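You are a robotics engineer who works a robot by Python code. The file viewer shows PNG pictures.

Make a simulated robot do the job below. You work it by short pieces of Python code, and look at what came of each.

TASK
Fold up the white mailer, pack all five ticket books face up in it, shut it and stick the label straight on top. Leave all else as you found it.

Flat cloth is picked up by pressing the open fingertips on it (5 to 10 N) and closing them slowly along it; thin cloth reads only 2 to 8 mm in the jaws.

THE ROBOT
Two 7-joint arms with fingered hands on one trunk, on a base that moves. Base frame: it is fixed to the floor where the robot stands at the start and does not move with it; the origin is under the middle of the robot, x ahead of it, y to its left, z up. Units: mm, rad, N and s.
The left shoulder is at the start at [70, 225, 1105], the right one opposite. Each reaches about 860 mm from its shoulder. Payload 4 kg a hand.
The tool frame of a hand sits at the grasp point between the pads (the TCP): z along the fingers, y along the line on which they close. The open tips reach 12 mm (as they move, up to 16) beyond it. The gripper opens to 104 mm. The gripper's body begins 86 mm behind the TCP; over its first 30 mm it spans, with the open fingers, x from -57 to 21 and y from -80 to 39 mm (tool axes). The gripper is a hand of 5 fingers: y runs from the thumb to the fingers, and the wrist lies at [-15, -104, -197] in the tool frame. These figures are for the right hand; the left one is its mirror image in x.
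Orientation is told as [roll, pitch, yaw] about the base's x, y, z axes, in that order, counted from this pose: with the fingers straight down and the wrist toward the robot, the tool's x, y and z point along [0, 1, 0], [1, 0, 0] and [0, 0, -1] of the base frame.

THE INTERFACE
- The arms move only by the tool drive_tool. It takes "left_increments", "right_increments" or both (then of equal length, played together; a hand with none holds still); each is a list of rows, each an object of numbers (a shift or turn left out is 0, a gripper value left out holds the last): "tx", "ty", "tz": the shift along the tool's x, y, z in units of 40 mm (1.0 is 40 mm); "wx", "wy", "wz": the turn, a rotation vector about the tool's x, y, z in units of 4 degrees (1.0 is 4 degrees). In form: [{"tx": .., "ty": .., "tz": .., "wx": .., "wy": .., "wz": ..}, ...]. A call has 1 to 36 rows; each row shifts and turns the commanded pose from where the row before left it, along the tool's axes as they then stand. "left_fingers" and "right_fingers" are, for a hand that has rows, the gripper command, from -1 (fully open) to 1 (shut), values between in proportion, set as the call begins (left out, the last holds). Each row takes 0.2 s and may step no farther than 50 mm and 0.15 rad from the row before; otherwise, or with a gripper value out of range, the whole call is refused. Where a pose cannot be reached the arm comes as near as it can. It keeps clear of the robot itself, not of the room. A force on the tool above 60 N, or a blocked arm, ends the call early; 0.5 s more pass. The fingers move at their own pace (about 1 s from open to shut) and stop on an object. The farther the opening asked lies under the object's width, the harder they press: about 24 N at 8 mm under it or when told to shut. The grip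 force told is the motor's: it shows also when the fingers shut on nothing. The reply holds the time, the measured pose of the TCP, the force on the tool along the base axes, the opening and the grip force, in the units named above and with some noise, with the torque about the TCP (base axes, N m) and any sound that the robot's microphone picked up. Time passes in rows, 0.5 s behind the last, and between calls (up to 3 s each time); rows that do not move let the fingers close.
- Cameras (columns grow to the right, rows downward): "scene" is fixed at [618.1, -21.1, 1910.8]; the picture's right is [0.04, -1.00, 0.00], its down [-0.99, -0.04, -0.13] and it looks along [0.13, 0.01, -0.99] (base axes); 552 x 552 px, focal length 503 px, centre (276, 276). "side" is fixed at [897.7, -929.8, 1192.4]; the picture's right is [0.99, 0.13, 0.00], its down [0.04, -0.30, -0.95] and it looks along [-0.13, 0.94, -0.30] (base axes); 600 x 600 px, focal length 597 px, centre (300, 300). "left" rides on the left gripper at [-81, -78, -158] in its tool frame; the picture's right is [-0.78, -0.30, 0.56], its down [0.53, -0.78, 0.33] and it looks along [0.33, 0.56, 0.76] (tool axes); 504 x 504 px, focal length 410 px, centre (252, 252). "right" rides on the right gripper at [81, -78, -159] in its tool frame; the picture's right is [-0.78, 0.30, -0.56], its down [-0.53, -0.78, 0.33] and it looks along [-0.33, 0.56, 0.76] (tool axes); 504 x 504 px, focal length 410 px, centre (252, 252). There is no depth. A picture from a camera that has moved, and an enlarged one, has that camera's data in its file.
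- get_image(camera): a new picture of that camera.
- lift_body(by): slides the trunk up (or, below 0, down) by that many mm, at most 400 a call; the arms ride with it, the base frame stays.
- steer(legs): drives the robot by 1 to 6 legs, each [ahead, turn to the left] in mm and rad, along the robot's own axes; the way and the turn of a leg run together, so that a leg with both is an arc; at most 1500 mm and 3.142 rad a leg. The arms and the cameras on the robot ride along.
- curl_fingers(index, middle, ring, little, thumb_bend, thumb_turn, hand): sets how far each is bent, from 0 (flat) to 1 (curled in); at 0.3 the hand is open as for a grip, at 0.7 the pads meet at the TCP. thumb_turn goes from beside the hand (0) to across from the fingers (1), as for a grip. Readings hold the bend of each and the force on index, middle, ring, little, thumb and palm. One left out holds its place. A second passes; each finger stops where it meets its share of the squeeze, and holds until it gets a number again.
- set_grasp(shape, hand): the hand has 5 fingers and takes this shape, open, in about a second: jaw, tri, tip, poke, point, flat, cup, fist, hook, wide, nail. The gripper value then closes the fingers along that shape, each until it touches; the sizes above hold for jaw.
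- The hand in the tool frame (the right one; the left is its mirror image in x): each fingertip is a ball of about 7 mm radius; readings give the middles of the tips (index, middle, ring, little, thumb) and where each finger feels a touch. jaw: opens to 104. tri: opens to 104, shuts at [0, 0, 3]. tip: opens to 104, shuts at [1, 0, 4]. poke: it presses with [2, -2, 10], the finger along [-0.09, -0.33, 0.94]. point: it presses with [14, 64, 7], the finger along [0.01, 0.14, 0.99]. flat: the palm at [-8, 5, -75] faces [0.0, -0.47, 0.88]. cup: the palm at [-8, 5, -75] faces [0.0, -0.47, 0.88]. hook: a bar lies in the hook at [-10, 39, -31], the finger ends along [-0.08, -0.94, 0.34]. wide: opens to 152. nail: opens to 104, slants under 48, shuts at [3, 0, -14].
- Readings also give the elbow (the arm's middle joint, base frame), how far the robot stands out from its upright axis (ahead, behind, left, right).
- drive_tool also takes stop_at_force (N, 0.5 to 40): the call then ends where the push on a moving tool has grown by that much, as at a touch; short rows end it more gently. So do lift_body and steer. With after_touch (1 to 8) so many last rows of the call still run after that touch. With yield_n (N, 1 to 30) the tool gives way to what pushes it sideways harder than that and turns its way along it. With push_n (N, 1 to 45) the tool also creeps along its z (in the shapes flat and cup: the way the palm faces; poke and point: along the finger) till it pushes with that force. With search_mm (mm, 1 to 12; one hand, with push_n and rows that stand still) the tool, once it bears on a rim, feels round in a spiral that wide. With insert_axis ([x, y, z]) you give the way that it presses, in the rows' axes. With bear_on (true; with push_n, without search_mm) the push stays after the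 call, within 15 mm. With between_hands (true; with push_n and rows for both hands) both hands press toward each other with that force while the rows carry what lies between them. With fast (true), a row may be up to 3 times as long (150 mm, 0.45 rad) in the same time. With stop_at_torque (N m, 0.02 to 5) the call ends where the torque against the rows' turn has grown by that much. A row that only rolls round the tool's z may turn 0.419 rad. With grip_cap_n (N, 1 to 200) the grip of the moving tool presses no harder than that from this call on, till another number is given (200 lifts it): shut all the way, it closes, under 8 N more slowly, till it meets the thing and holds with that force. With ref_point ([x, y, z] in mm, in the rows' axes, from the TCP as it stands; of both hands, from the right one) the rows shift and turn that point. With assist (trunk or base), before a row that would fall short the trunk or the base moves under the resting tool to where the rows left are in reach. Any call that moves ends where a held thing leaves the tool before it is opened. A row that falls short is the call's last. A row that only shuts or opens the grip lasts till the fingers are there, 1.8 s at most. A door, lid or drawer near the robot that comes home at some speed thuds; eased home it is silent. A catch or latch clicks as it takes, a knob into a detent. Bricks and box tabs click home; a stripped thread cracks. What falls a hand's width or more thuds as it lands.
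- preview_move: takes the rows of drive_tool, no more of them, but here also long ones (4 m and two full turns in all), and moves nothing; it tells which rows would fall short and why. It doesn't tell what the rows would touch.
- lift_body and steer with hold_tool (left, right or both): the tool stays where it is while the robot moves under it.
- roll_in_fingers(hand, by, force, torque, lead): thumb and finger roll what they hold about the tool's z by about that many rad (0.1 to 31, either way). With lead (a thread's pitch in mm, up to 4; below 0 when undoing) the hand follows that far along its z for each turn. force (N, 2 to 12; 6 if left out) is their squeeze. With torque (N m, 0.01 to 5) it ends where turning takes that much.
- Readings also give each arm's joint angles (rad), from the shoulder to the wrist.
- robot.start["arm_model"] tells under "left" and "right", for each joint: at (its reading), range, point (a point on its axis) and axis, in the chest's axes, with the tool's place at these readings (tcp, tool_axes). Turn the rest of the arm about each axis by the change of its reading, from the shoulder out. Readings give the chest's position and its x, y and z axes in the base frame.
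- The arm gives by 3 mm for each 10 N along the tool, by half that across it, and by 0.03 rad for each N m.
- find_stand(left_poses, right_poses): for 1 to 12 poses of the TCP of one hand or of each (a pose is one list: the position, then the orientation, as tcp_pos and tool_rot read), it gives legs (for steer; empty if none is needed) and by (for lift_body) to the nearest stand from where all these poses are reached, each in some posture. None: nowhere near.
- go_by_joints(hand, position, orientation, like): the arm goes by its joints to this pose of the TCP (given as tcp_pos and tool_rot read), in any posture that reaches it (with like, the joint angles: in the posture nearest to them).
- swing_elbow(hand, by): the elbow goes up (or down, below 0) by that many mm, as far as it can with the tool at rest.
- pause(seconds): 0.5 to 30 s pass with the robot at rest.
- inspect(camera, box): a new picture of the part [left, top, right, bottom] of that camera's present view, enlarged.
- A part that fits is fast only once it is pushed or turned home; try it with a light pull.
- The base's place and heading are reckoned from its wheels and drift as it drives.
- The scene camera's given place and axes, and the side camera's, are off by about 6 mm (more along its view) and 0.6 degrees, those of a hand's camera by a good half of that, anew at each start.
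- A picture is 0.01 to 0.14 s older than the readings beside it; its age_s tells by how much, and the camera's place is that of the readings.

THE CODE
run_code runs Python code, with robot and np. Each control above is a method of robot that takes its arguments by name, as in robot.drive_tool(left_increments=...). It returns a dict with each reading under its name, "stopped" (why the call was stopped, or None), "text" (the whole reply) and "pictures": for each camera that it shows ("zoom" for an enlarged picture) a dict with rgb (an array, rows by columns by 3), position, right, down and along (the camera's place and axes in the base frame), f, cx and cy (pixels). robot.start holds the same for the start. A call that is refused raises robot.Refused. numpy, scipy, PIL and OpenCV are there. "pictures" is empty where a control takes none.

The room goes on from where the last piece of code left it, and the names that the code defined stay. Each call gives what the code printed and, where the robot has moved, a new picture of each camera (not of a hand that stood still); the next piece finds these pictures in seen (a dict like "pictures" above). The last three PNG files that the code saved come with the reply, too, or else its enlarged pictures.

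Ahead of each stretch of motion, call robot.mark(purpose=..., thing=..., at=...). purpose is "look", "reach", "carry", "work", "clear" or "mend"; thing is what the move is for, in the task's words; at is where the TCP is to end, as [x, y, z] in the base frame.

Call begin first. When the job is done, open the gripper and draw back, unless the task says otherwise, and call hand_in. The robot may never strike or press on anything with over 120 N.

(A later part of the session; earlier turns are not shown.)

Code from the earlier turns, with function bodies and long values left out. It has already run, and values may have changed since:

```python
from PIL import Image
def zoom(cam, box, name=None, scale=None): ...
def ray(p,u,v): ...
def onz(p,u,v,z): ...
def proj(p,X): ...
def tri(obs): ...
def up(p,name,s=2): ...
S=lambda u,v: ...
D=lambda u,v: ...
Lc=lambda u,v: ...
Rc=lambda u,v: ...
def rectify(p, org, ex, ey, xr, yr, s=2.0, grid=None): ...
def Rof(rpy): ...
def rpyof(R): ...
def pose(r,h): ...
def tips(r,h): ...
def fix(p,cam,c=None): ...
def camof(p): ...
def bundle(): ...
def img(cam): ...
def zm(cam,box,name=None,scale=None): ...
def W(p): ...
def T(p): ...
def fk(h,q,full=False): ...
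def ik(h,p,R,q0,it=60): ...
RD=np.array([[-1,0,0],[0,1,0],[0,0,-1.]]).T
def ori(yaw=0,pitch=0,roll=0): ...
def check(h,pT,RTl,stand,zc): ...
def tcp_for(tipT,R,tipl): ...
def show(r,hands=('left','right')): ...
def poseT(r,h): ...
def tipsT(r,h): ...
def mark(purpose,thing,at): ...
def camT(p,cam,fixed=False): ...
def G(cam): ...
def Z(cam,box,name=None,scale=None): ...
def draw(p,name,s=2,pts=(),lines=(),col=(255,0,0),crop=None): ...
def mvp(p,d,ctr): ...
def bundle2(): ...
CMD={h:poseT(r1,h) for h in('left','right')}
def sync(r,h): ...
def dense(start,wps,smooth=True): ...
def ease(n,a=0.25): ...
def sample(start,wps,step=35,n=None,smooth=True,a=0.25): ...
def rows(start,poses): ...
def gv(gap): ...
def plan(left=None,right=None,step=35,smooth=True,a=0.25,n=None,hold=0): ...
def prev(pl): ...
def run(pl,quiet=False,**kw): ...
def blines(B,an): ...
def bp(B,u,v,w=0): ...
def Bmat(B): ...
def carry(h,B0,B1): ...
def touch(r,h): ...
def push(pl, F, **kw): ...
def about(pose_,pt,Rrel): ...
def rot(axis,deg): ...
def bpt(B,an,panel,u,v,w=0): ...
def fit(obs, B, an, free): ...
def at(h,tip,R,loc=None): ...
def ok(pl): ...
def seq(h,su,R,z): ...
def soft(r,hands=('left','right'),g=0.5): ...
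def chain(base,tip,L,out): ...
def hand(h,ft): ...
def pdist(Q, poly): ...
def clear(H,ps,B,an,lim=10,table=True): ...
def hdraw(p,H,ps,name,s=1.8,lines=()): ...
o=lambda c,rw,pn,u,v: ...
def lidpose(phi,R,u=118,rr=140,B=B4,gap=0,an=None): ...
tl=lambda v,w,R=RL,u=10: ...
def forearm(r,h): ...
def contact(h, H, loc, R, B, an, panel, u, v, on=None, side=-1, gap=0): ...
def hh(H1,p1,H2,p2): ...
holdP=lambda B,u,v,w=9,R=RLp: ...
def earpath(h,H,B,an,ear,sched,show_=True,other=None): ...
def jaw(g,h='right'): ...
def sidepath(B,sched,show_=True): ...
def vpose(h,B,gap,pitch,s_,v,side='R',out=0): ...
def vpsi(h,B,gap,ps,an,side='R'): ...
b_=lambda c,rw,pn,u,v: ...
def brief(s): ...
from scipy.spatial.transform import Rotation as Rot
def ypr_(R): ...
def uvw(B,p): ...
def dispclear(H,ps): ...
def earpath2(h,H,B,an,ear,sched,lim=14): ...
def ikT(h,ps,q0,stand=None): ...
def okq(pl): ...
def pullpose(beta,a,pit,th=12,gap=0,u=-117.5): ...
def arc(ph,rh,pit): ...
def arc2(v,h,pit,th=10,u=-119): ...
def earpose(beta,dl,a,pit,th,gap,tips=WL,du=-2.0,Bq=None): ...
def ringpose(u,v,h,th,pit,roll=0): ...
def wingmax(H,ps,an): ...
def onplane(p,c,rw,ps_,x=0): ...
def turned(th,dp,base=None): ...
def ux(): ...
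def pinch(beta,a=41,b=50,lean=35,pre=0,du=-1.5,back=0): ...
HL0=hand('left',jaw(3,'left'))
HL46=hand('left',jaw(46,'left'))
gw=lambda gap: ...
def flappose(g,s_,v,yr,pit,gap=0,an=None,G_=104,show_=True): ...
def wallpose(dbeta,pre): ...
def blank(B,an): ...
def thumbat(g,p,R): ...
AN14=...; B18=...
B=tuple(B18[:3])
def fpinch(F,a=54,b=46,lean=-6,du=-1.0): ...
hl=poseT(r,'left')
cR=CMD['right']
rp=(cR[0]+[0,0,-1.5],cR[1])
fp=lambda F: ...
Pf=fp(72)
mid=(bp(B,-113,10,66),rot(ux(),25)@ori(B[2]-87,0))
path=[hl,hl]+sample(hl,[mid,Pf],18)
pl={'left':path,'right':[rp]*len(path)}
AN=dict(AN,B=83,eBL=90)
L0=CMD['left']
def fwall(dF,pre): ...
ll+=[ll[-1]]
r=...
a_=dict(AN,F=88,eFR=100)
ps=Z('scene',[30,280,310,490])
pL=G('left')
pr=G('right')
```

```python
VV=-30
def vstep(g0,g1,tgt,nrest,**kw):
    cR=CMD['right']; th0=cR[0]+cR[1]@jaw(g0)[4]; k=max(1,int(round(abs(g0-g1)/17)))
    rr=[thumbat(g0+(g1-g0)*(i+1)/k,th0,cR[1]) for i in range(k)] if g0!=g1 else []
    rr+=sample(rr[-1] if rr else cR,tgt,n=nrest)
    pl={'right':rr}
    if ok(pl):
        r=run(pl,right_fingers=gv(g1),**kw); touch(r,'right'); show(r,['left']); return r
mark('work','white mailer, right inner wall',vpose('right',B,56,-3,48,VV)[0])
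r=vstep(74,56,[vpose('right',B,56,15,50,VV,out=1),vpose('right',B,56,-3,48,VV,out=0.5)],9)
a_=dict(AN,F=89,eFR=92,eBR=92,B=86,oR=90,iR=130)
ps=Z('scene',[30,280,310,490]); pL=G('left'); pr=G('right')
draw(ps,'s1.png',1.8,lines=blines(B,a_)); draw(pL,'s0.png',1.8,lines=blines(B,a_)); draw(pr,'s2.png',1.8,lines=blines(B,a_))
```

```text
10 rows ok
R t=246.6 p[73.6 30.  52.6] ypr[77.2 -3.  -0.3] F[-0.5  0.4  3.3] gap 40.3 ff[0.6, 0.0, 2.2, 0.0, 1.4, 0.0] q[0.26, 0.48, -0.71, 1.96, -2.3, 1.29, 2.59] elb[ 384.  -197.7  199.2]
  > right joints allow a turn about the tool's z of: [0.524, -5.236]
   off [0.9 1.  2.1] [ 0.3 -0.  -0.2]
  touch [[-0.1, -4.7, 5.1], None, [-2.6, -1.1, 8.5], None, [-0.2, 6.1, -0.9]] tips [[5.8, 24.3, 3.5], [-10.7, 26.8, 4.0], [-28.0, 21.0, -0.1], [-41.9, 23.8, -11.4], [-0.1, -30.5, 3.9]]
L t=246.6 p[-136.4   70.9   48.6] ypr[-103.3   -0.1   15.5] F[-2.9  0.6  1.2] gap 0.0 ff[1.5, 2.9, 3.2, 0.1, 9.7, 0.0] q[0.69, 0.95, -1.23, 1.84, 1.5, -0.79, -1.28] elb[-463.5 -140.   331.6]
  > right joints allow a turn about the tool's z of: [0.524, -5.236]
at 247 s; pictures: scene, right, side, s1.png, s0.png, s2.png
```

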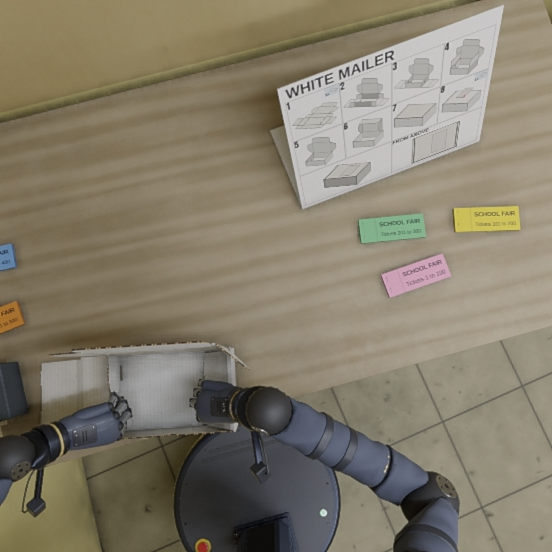

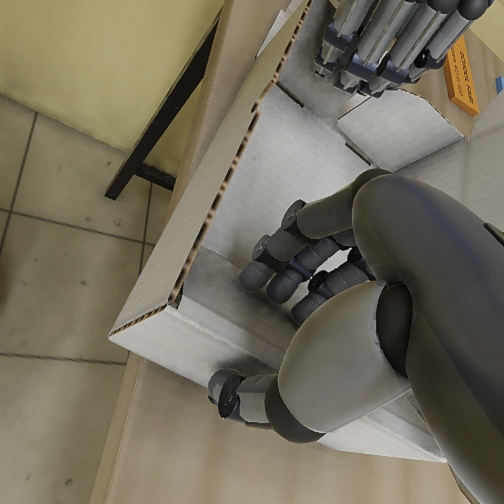

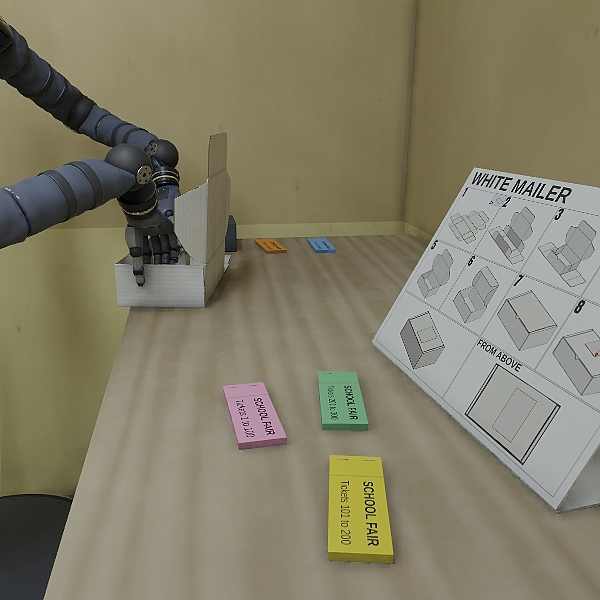

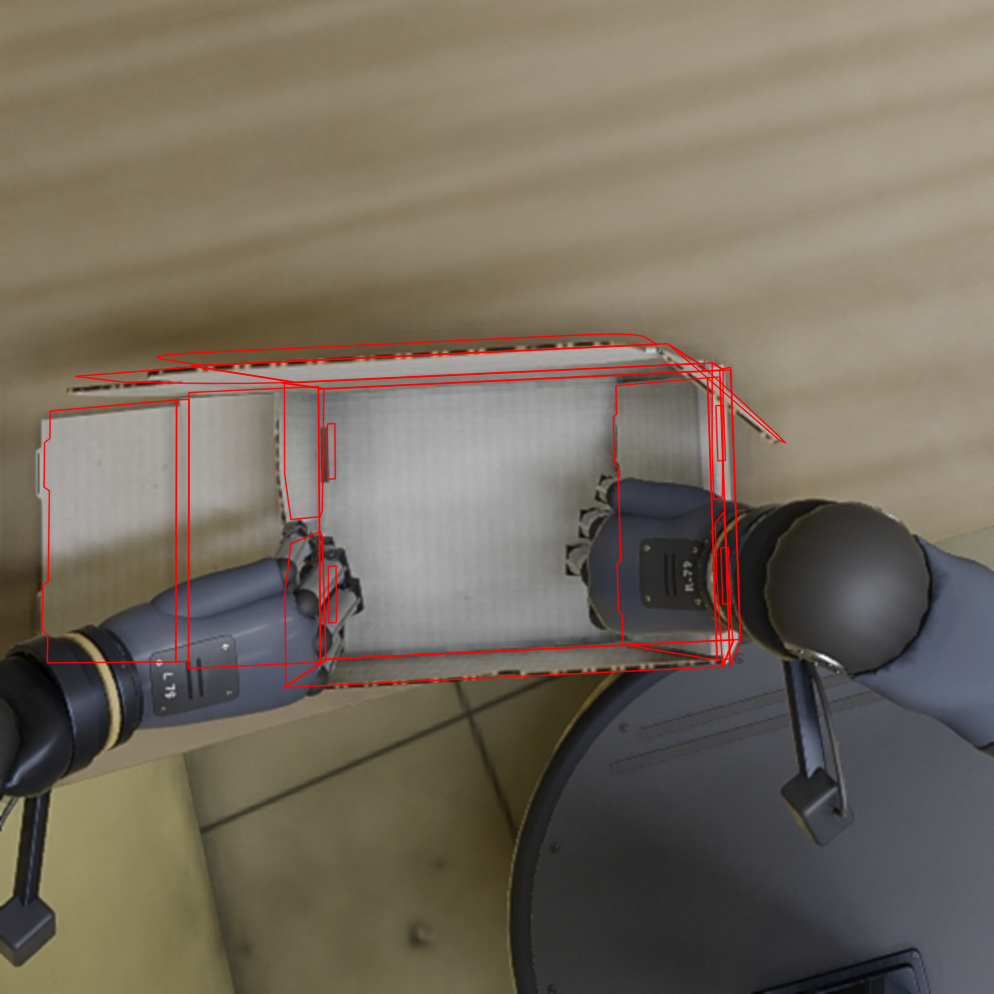

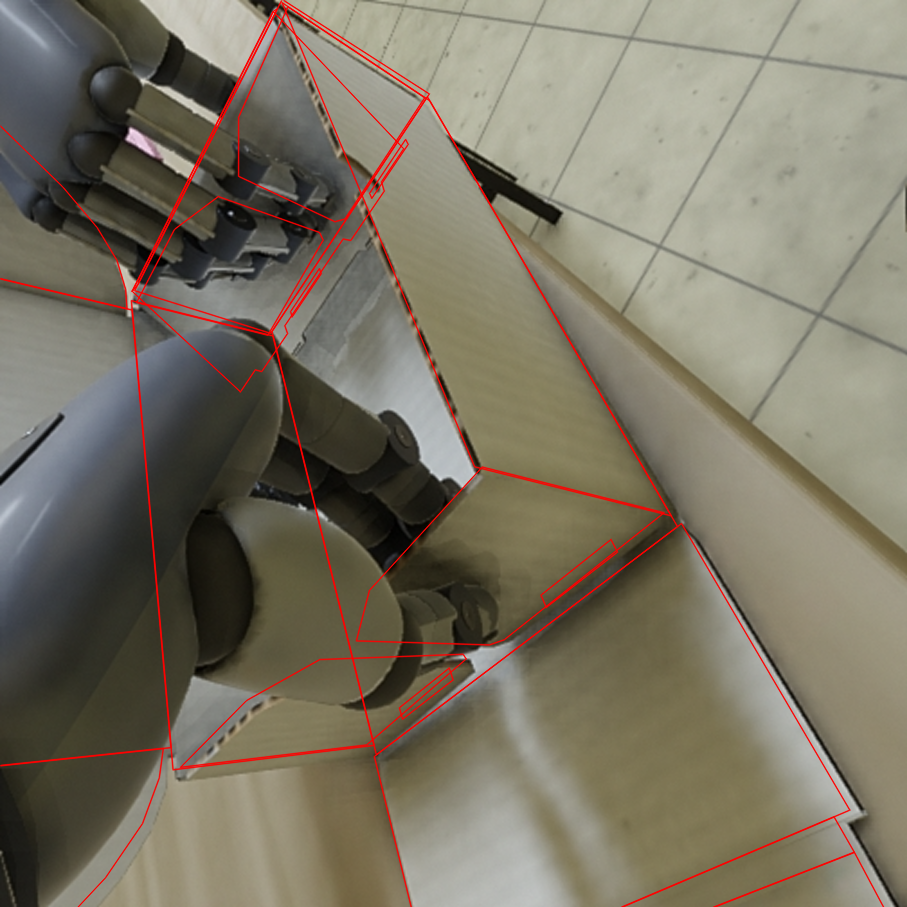

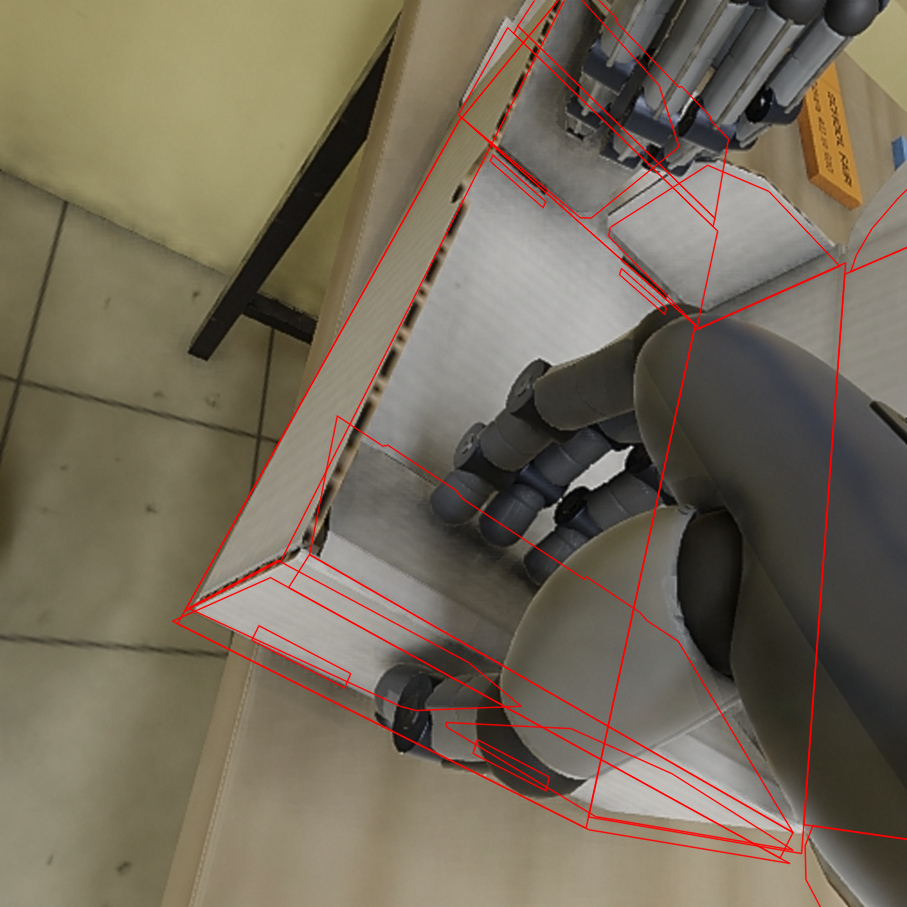

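```python
Bq=(B[0]-2.5*np.cos(np.radians(B[2])),B[1]-2.5*np.sin(np.radians(B[2])),B[2])
cR=CMD['right']; th0=cR[0]+cR[1]@np.array(r['right_fingertips'][4])*[0,1,1]; th0=cR[0]+cR[1]@np.array([0,-30.5,3.5]); print(uvw(B,th0))
tgt=vpose('right',Bq,24,-3,36,VV,out=0.5)
rr=[thumbat(24,th0+ux()*1.0,cR[1])]; rr+=sample(rr[-1],[tgt],n=4); rr+=[tgt]
if ok({'right':rr}):
    mark('work','white mailer, right inner wall',tgt[0]); r=run({'right':rr},right_fingers=gv(24)); touch(r,'right'); show(r,['left'])
a_=dict(AN,F=89,eFR=90,eBR=90,B=88,oR=90,iR=165)
pL=Z('left',[40,0,270,230]); pr=G('right')
draw(pL,'s0.png',1.8,lines=blines(Bq,a_)); draw(pr,'s2.png',1.8,lines=blines(Bq,a_))
```

```text
[126.3 -29.9  48.6]
6 rows ok
R t=248.3 p[88.9 27.4 41.5] ypr[77.2 -3.1 -0.2] F[ 2.8 -0.1  4.9] gap 25.3 ff[6.2, 0.9, 0.1, 0.0, 10.0, 0.0] q[0.22, 0.52, -0.69, 1.95, -2.28, 1.25, 2.56] elb[ 394.4 -205.5  204.8]
  > right joints allow a turn about the tool's z of: [0.524, -5.061]
   off [3.1 1.3 2.1] [ 0.1 -0.1 -0.3]
  touch [[-0.3, -5.4, 1.5], [-0.1, -5.9, 3.2], None, None, [1.1, 3.9, 0.3]] tips [[6.1, 16.3, 3.0], [-11.2, 17.4, 1.6], [-28.3, 18.3, -0.2], [-42.8, 16.2, -12.4], [-0.8, -17.3, 1.4]]
L t=248.3 p[-136.3   70.7   48.5] ypr[-103.3   -0.2   15.5] F[-1.1 -0.2  0.8] gap 0.0 ff[2.2, 3.2, 2.8, 0.1, 9.8, 0.1] q[0.69, 0.95, -1.23, 1.84, 1.5, -0.79, -1.28] elb[-463.5 -140.   331.6]
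  > right joints allow a turn about the tool's z of: [0.524, -5.061]
at 248 s; pictures: scene, right, side, s0.png, s2.png
```

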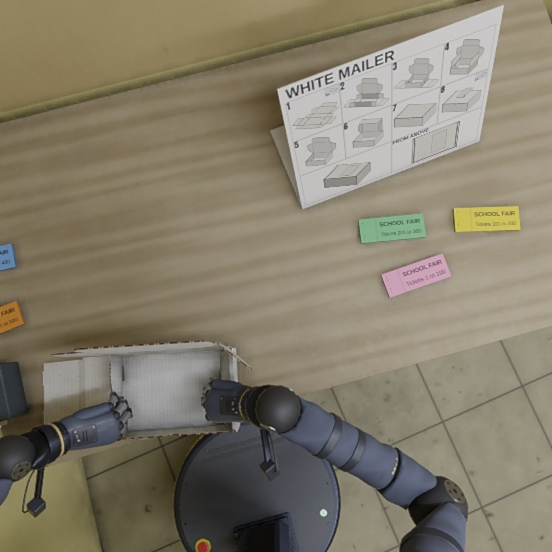

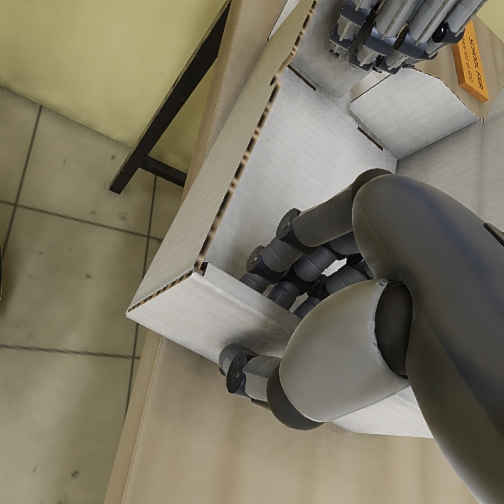

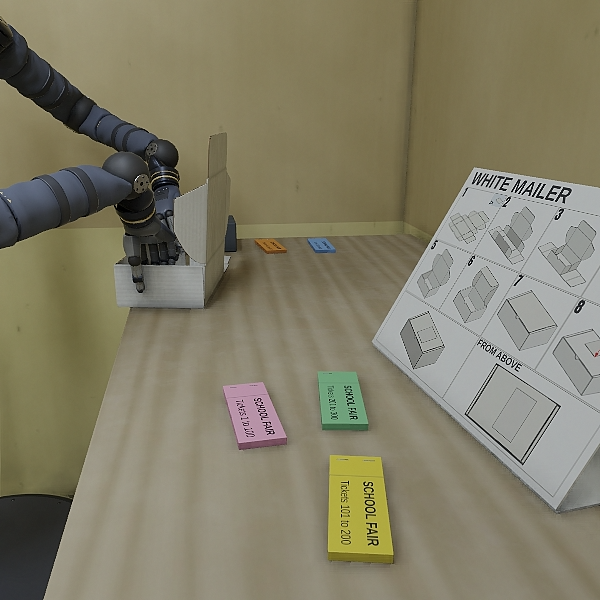

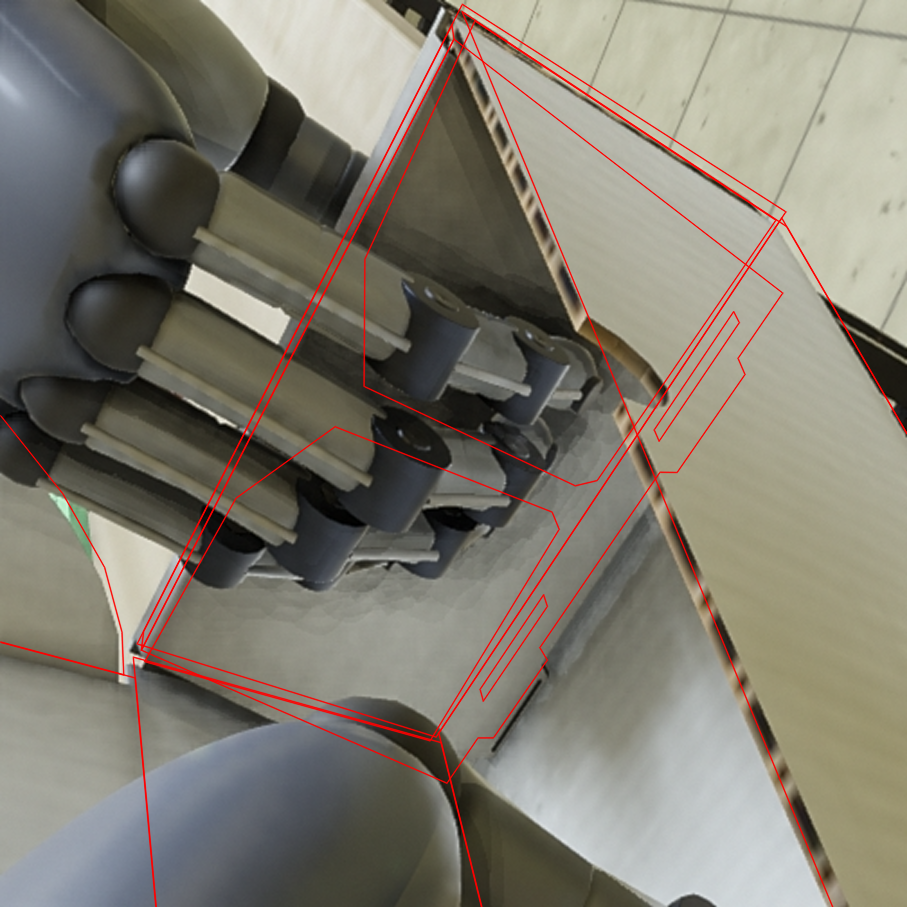

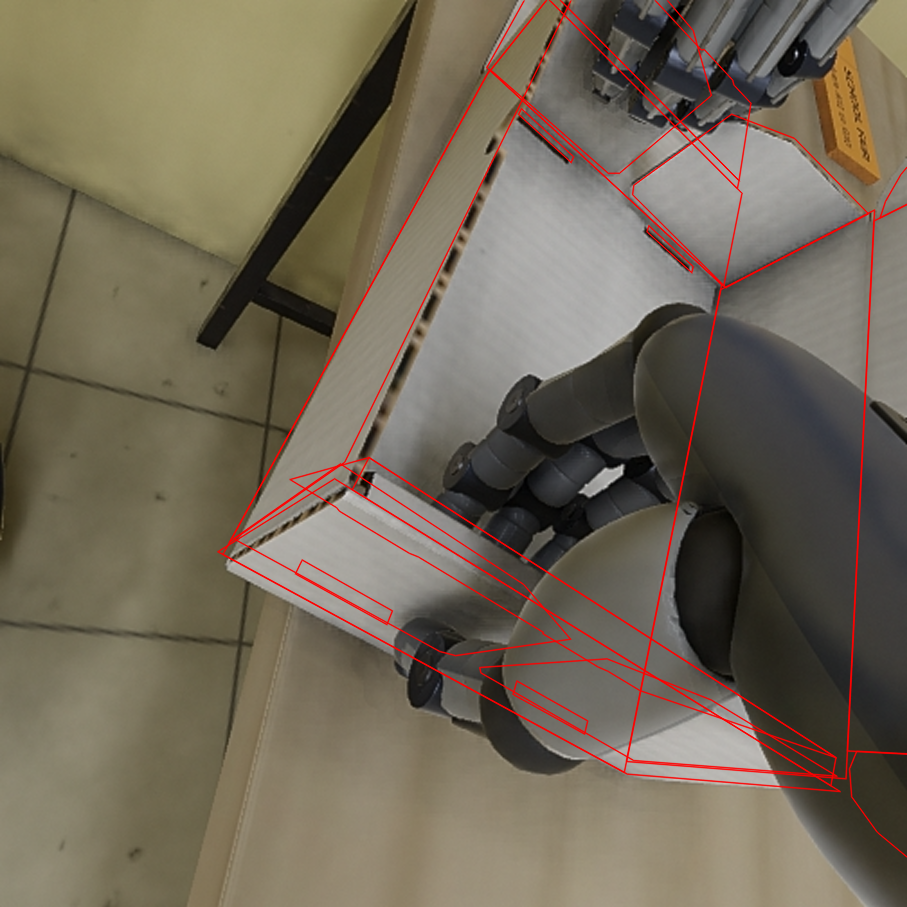

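```python
pr=G('right');pl_=G('left');ps_=G('scene');pd=G('side')
print(proj(ps_,bp(B,0,0,0)),proj(pd,bp(B,0,0,0)))
Image.fromarray(np.hstack([pr['rgb'],pl_['rgb']])).resize((1814,907),Image.BICUBIC).save('a.png')
c=proj(ps_,bp(B,0,0,0))[0].astype(int); z=Z('scene',[c[0]-110,c[1]-110,c[0]+110,c[1]+110],'b.png')
c=proj(pd,bp(B,0,0,0))[0].astype(int); z2=Z('side',[c[0]-110,c[1]-140,c[0]+110,c[1]+80],'c.png')
```

```text
[[178.8 389.6]] [[175.9 289. ]]
at 248 s; pictures: a.png, b.png, c.png
```

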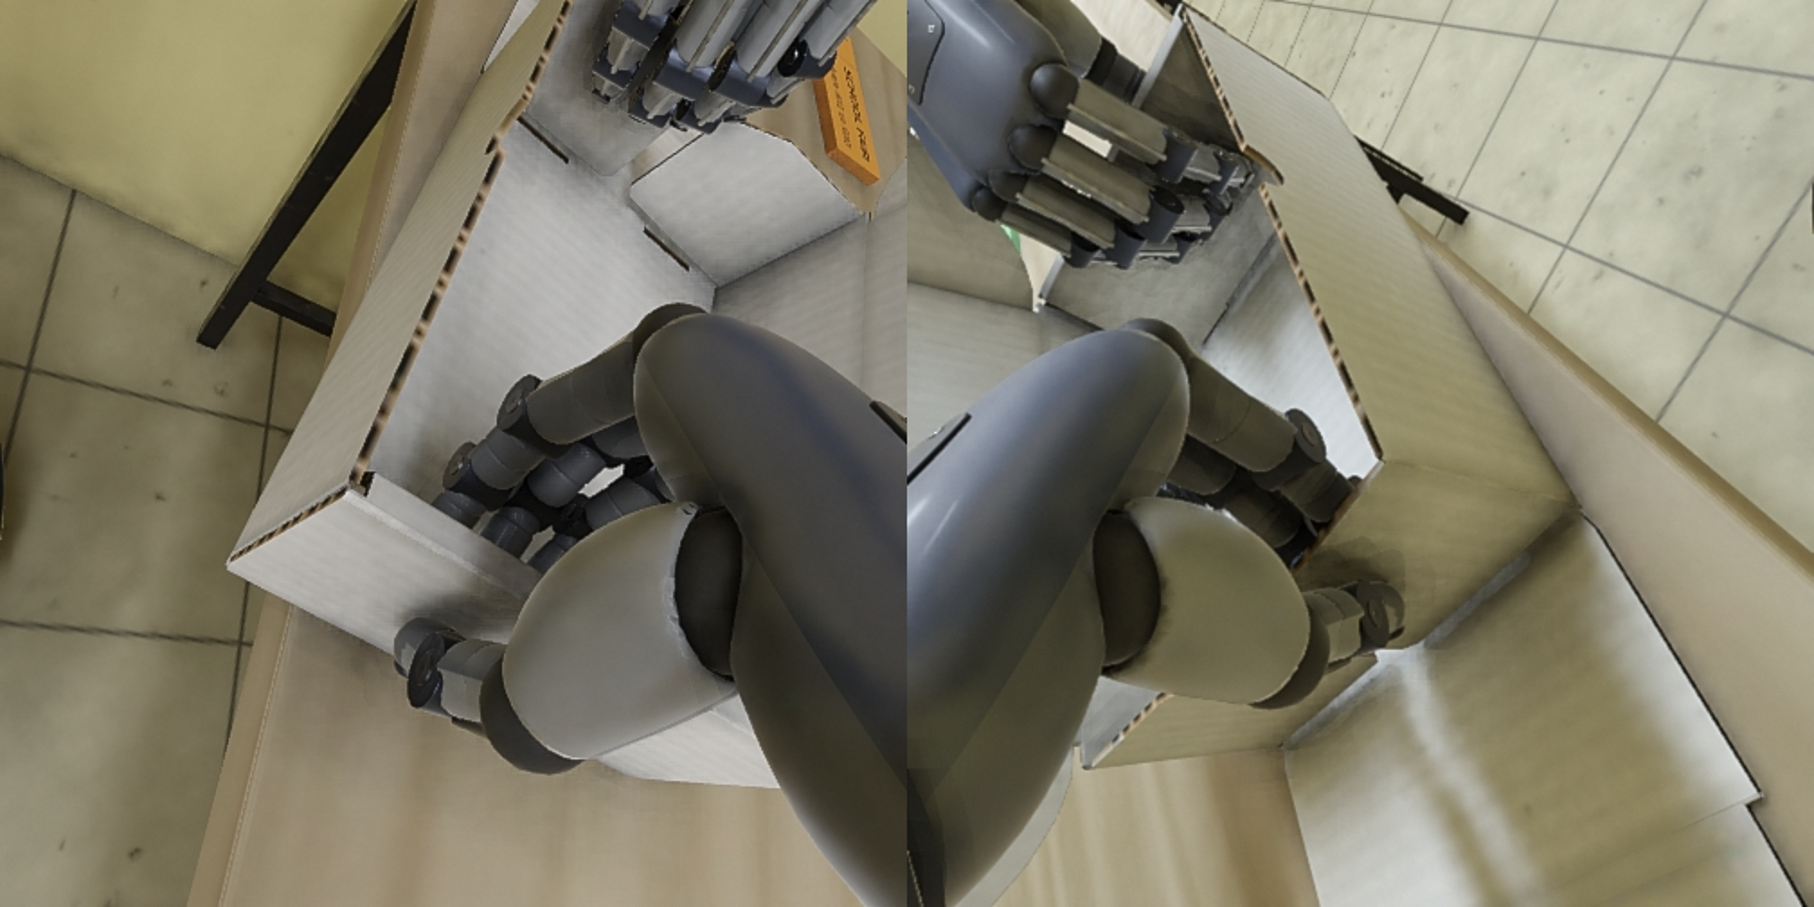

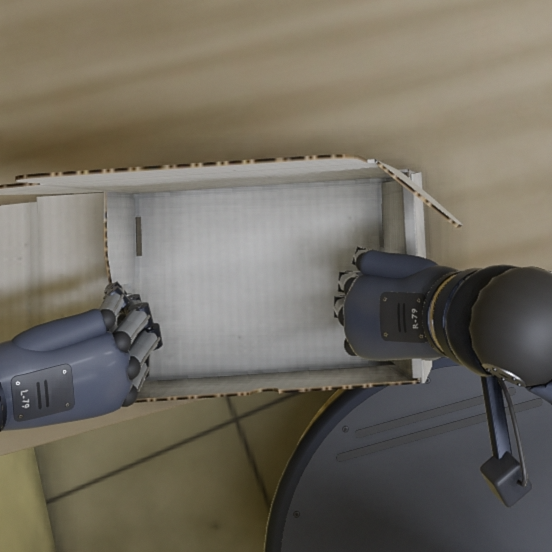

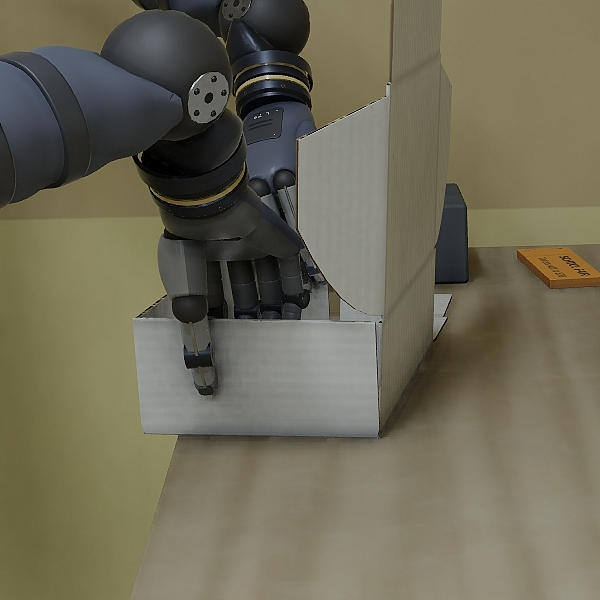

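```python
cR=CMD['right']; print(uvw(B,cR[0]),uvw(B,poseT(r,'right')[0]),[uvw(B,t) for t in tipsT(r,'right')])
th0=cR[0]+cR[1]@jaw(24)[4]
R=ori(B[2]+90,0)
t1=thumbat(10,th0+[0,0,-1],R); print(uvw(B,t1[0]))
mark('work','right inner wall of the mailer',t1[0])
pl=plan(right=[t1],n=2,a=0,hold=3)
if ok(pl):
    r=run(pl,right_fingers=gv(2),grip_cap_n=22); touch(r,'right'); show(r,['left'])
```

```text
[109.  -30.   39.4] [111.8 -28.1  41.5] [array([ 95.7, -34.1,  37.6]), array([ 94.6, -16.8,  39. ]), array([93.7,  0.3, 40.8]), array([95.2, 14.8, 53.1]), array([129.2, -27.3,  41. ])]
[116.2 -30.   39.5]
5 rows ok
R t=249.4 p[92.6 27.6 41.4] ypr[77.5 -0.1 -0.2] F[-0.5  1.   5.6] gap 17.0 ff[12.8, 4.7, 1.4, 0.1, 19.0, 0.1] q[0.19, 0.55, -0.66, 1.95, -2.22, 1.2, 2.5] elb[ 403.9 -219.4  203.9]
  > right joints allow a turn about the tool's z of: [0.698, -5.061]
   off [-0.1  3.   1.9] [ 0.2 -0.1  0.1]
  touch [[-0.6, -3.7, 1.4], [0.6, -5.2, 3.0], [-0.1, -4.4, 1.3], None, [1.0, 4.2, -0.3]] tips [[6.9, 14.9, 4.2], [-11.0, 16.1, 2.6], [-27.1, 14.7, -0.2], [-43.4, 12.0, -12.0], [0.3, -15.5, 2.3]]
L t=249.4 p[-136.2   70.8   48.7] ypr[-103.2   -0.1   15.5] F[-0.3  0.6  0.4] gap 0.0 ff[2.9, 3.4, 2.0, 0.1, 9.3, 0.0] q[0.69, 0.95, -1.23, 1.84, 1.5, -0.79, -1.28] elb[-463.5 -140.   331.6]
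  > right joints allow a turn about the tool's z of: [0.698, -5.061]
at 249 s; pictures: scene, right, side
```

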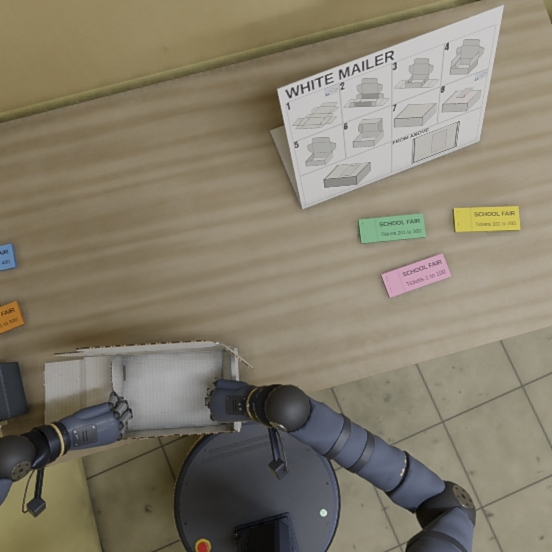

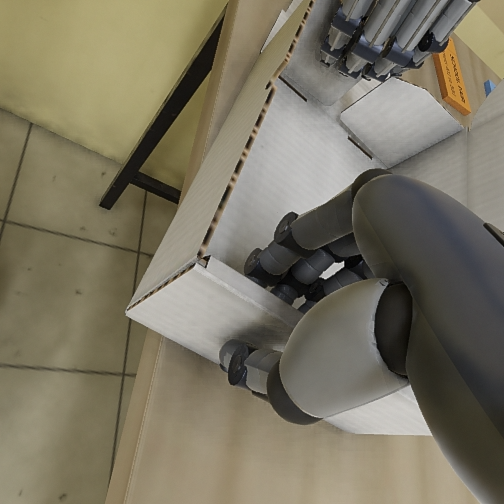

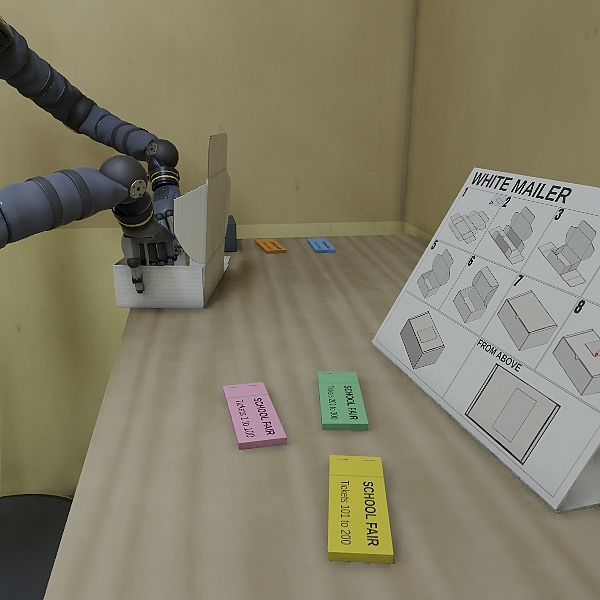

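```python
z1=Z('right',[120,220,300,400],'a.png',1.6)
pl_=G('left'); print(proj(pl_,bp(B,115,0,10)))
z2=Z('left',[60,60,240,240],'b.png',1.6)
c=proj(ps_,bp(B,115,0,30))[0].astype(int); z3=Z('scene',[c[0]-50,c[1]-50,c[0]+50,c[1]+50],'c.png',1.6)
```

```text
[[184.  126.6]]
at 249 s; pictures: a.png, b.png, c.png
```

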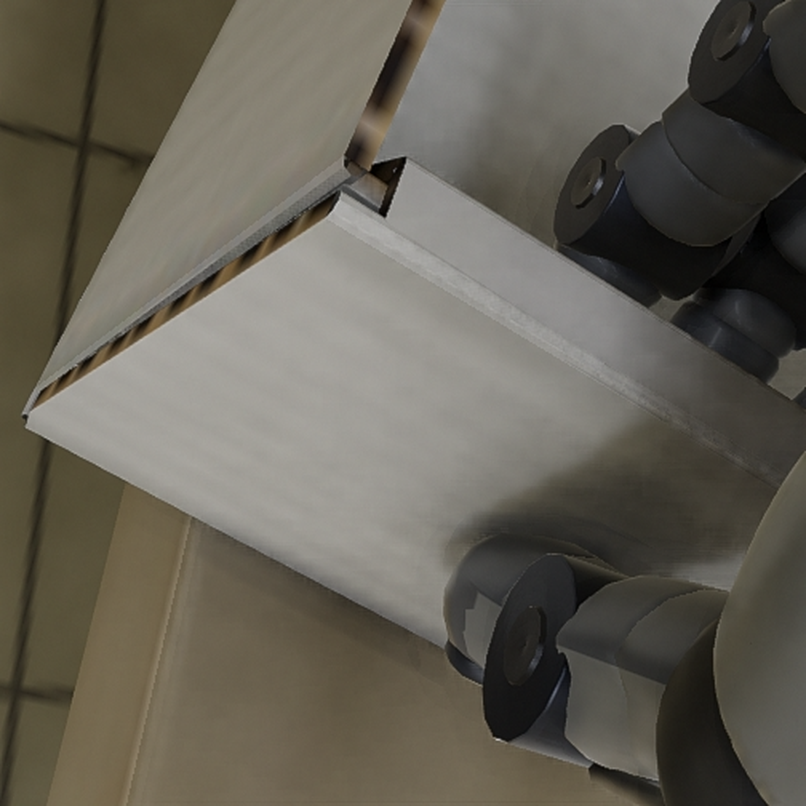

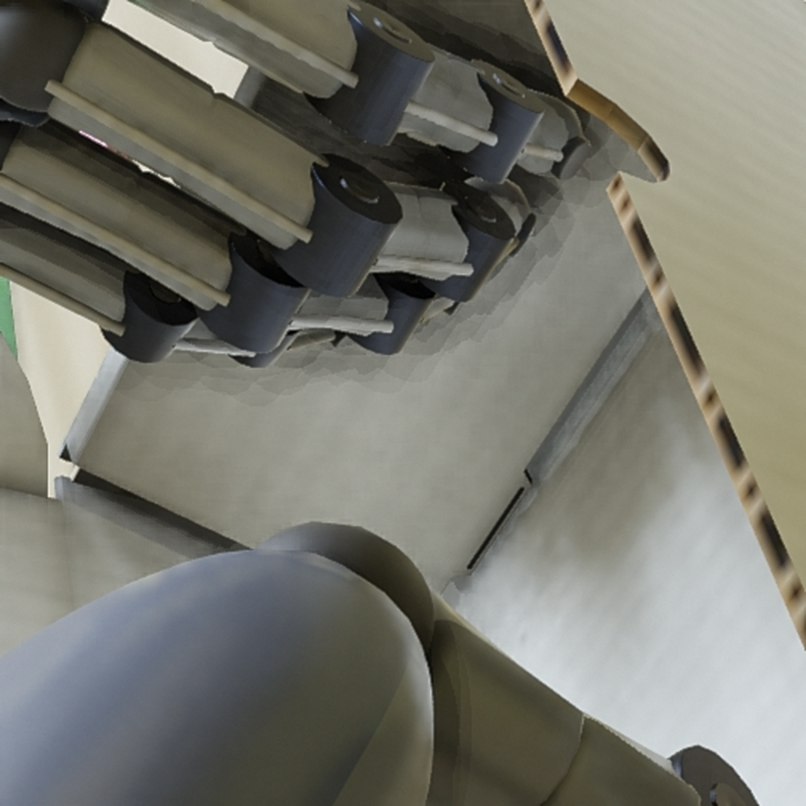

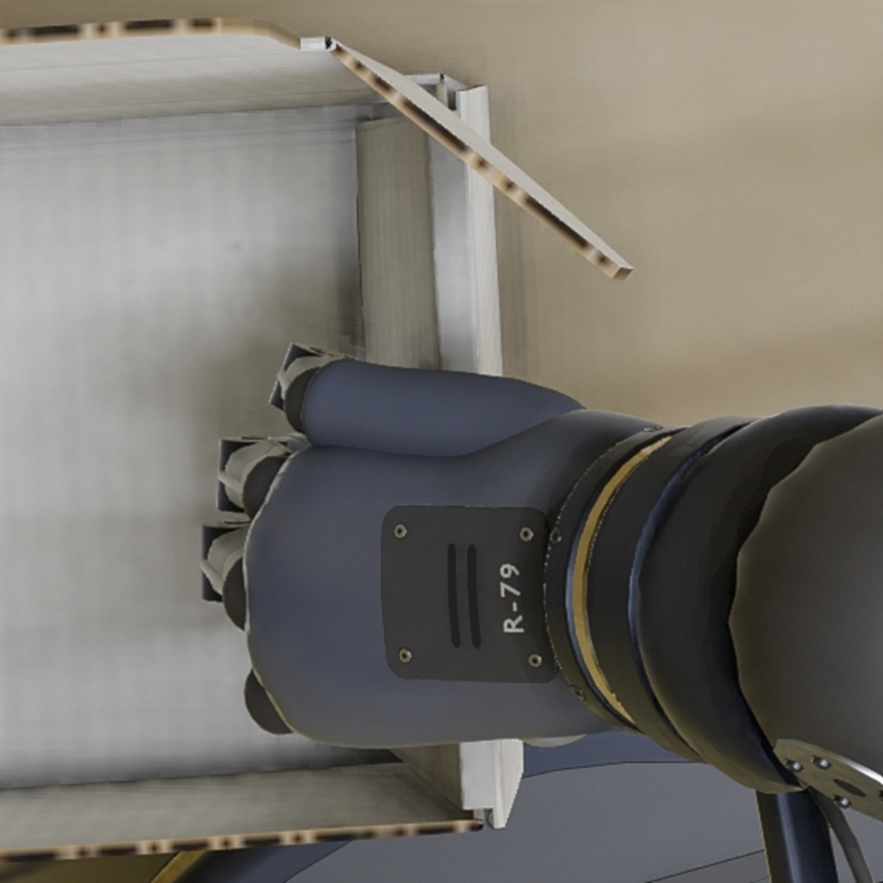

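```python
an=dict(AN,B=89,F=89,oR=90,iR=163,eFR=90,eBR=90,lid=0)
draw(z2,'b.png',1.6,lines=blines(B,an)); draw(z3,'c.png',1.6,lines=blines(B,an)); draw(z1,'a.png',1.6,lines=blines(B,an))
```

```text
at 249 s; pictures: b.png, c.png, a.png
```

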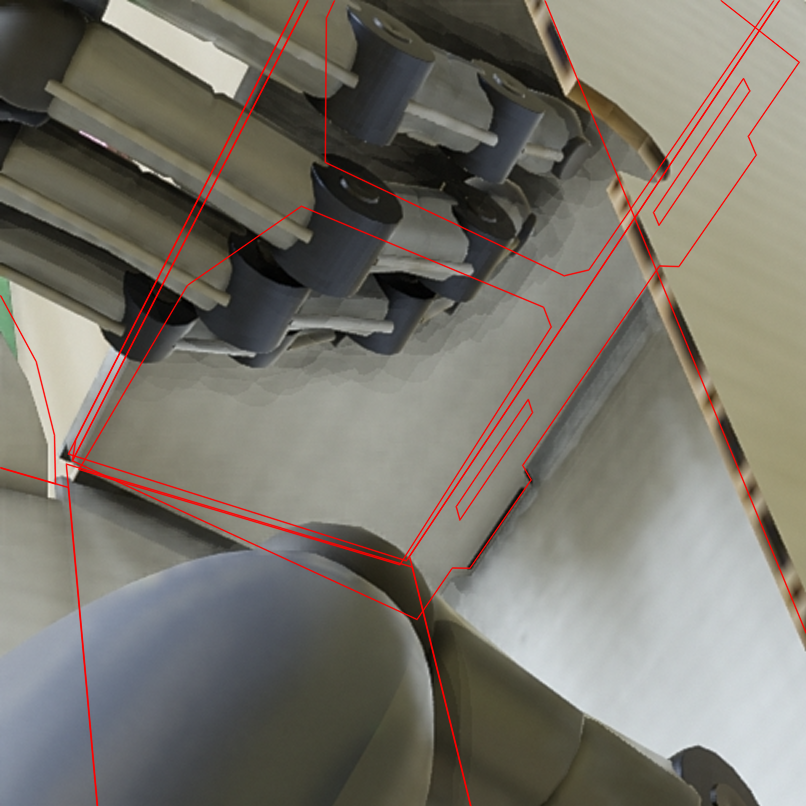

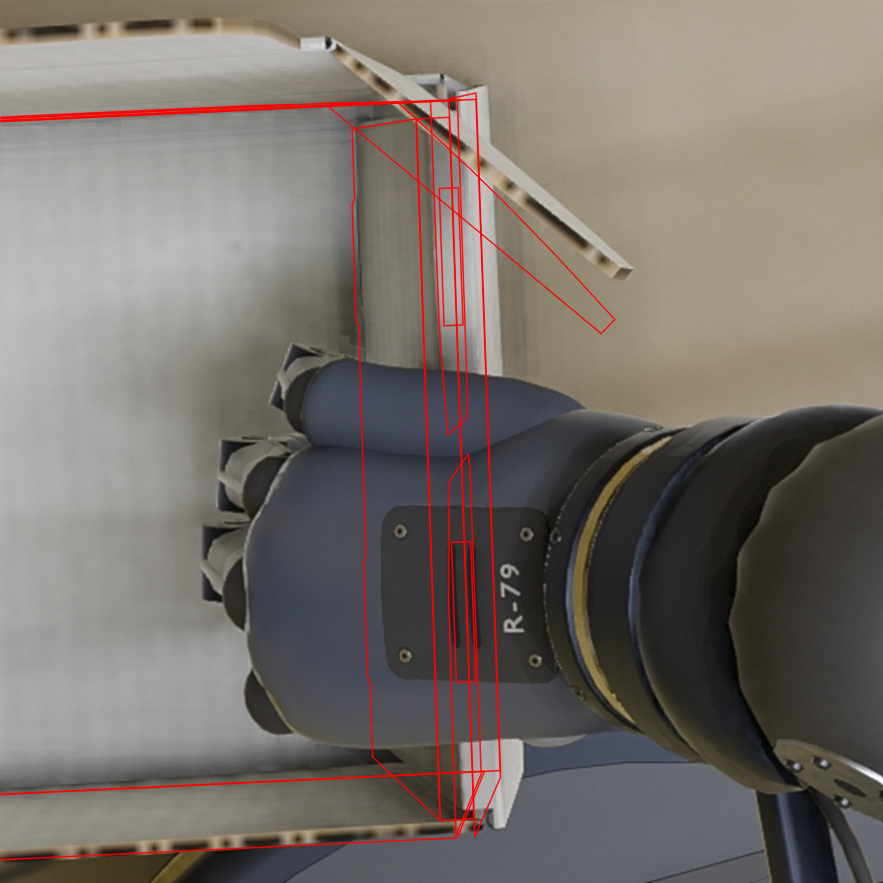

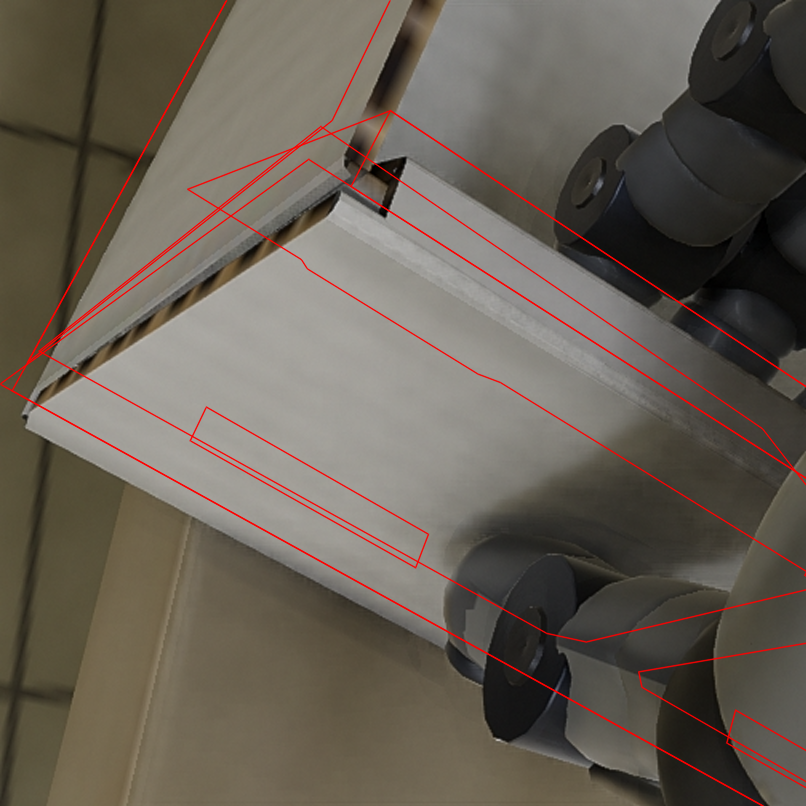

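```python
cR=CMD['right']; th0=cR[0]+cR[1]@np.array([0,-11.3,2])
t1=about(cR,th0,rot(bp((0,0,B[2]),0,1,0),9)); t1=(t1[0]+[0,0,1.5]+2*ux(),t1[1])
print(uvw(B,t1[0]),Rot.from_matrix(t1[1]@RD.T).as_euler('ZXY',degrees=True))
mark('work','right inner wall of the mailer',t1[0])
pl=plan(right=[t1],n=4,a=0,hold=2)
if ok(pl):
    r=run(pl); touch(r,'right'); show(r,['left'])
z2=Z('left',[60,60,240,240],'b.png',1.6)
```

```text
[118.6 -30.   42.7] [77.5  9.   0. ]
6 rows ok
R t=251.3 p[96.8 24.8 41.8] ypr[77.7  8.7 -0.2] F[0.8 0.4 2.5] gap 16.3 ff[11.1, 4.3, 1.5, 1.9, 21.6, 0.1] q[0.11, 0.6, -0.58, 1.94, -2.05, 1.06, 2.35] elb[ 417.4 -242.1  211.6]
  > right joints allow a turn about the tool's z of: [0.873, -4.712]
   off [ 1.7  0.8 -0.9] [ 0.1 -0.3  0.3]
  touch [[0.4, -5.4, 1.4], [-0.6, -5.1, 0.7], [0.1, -6.0, -0.1], [-0.5, -5.3, 2.5], [0.5, 4.4, 0.8]] tips [[6.9, 14.9, 4.2], [-11.7, 15.7, 3.7], [-27.3, 15.6, 0.9], [-43.0, 13.3, -12.8], [0.9, -15.0, 2.0]]
L t=251.3 p[-136.    70.8   48.7] ypr[-103.2   -0.1   15.4] F[-0.1 -0.8  1.3] gap 0.0 ff[3.2, 3.3, 1.7, 0.0, 9.1, 0.0] q[0.69, 0.95, -1.23, 1.84, 1.5, -0.79, -1.28] elb[-463.5 -140.   331.6]
  > right joints allow a turn about the tool's z of: [0.873, -4.712]
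at 251 s; pictures: scene, right, side, b.png
```

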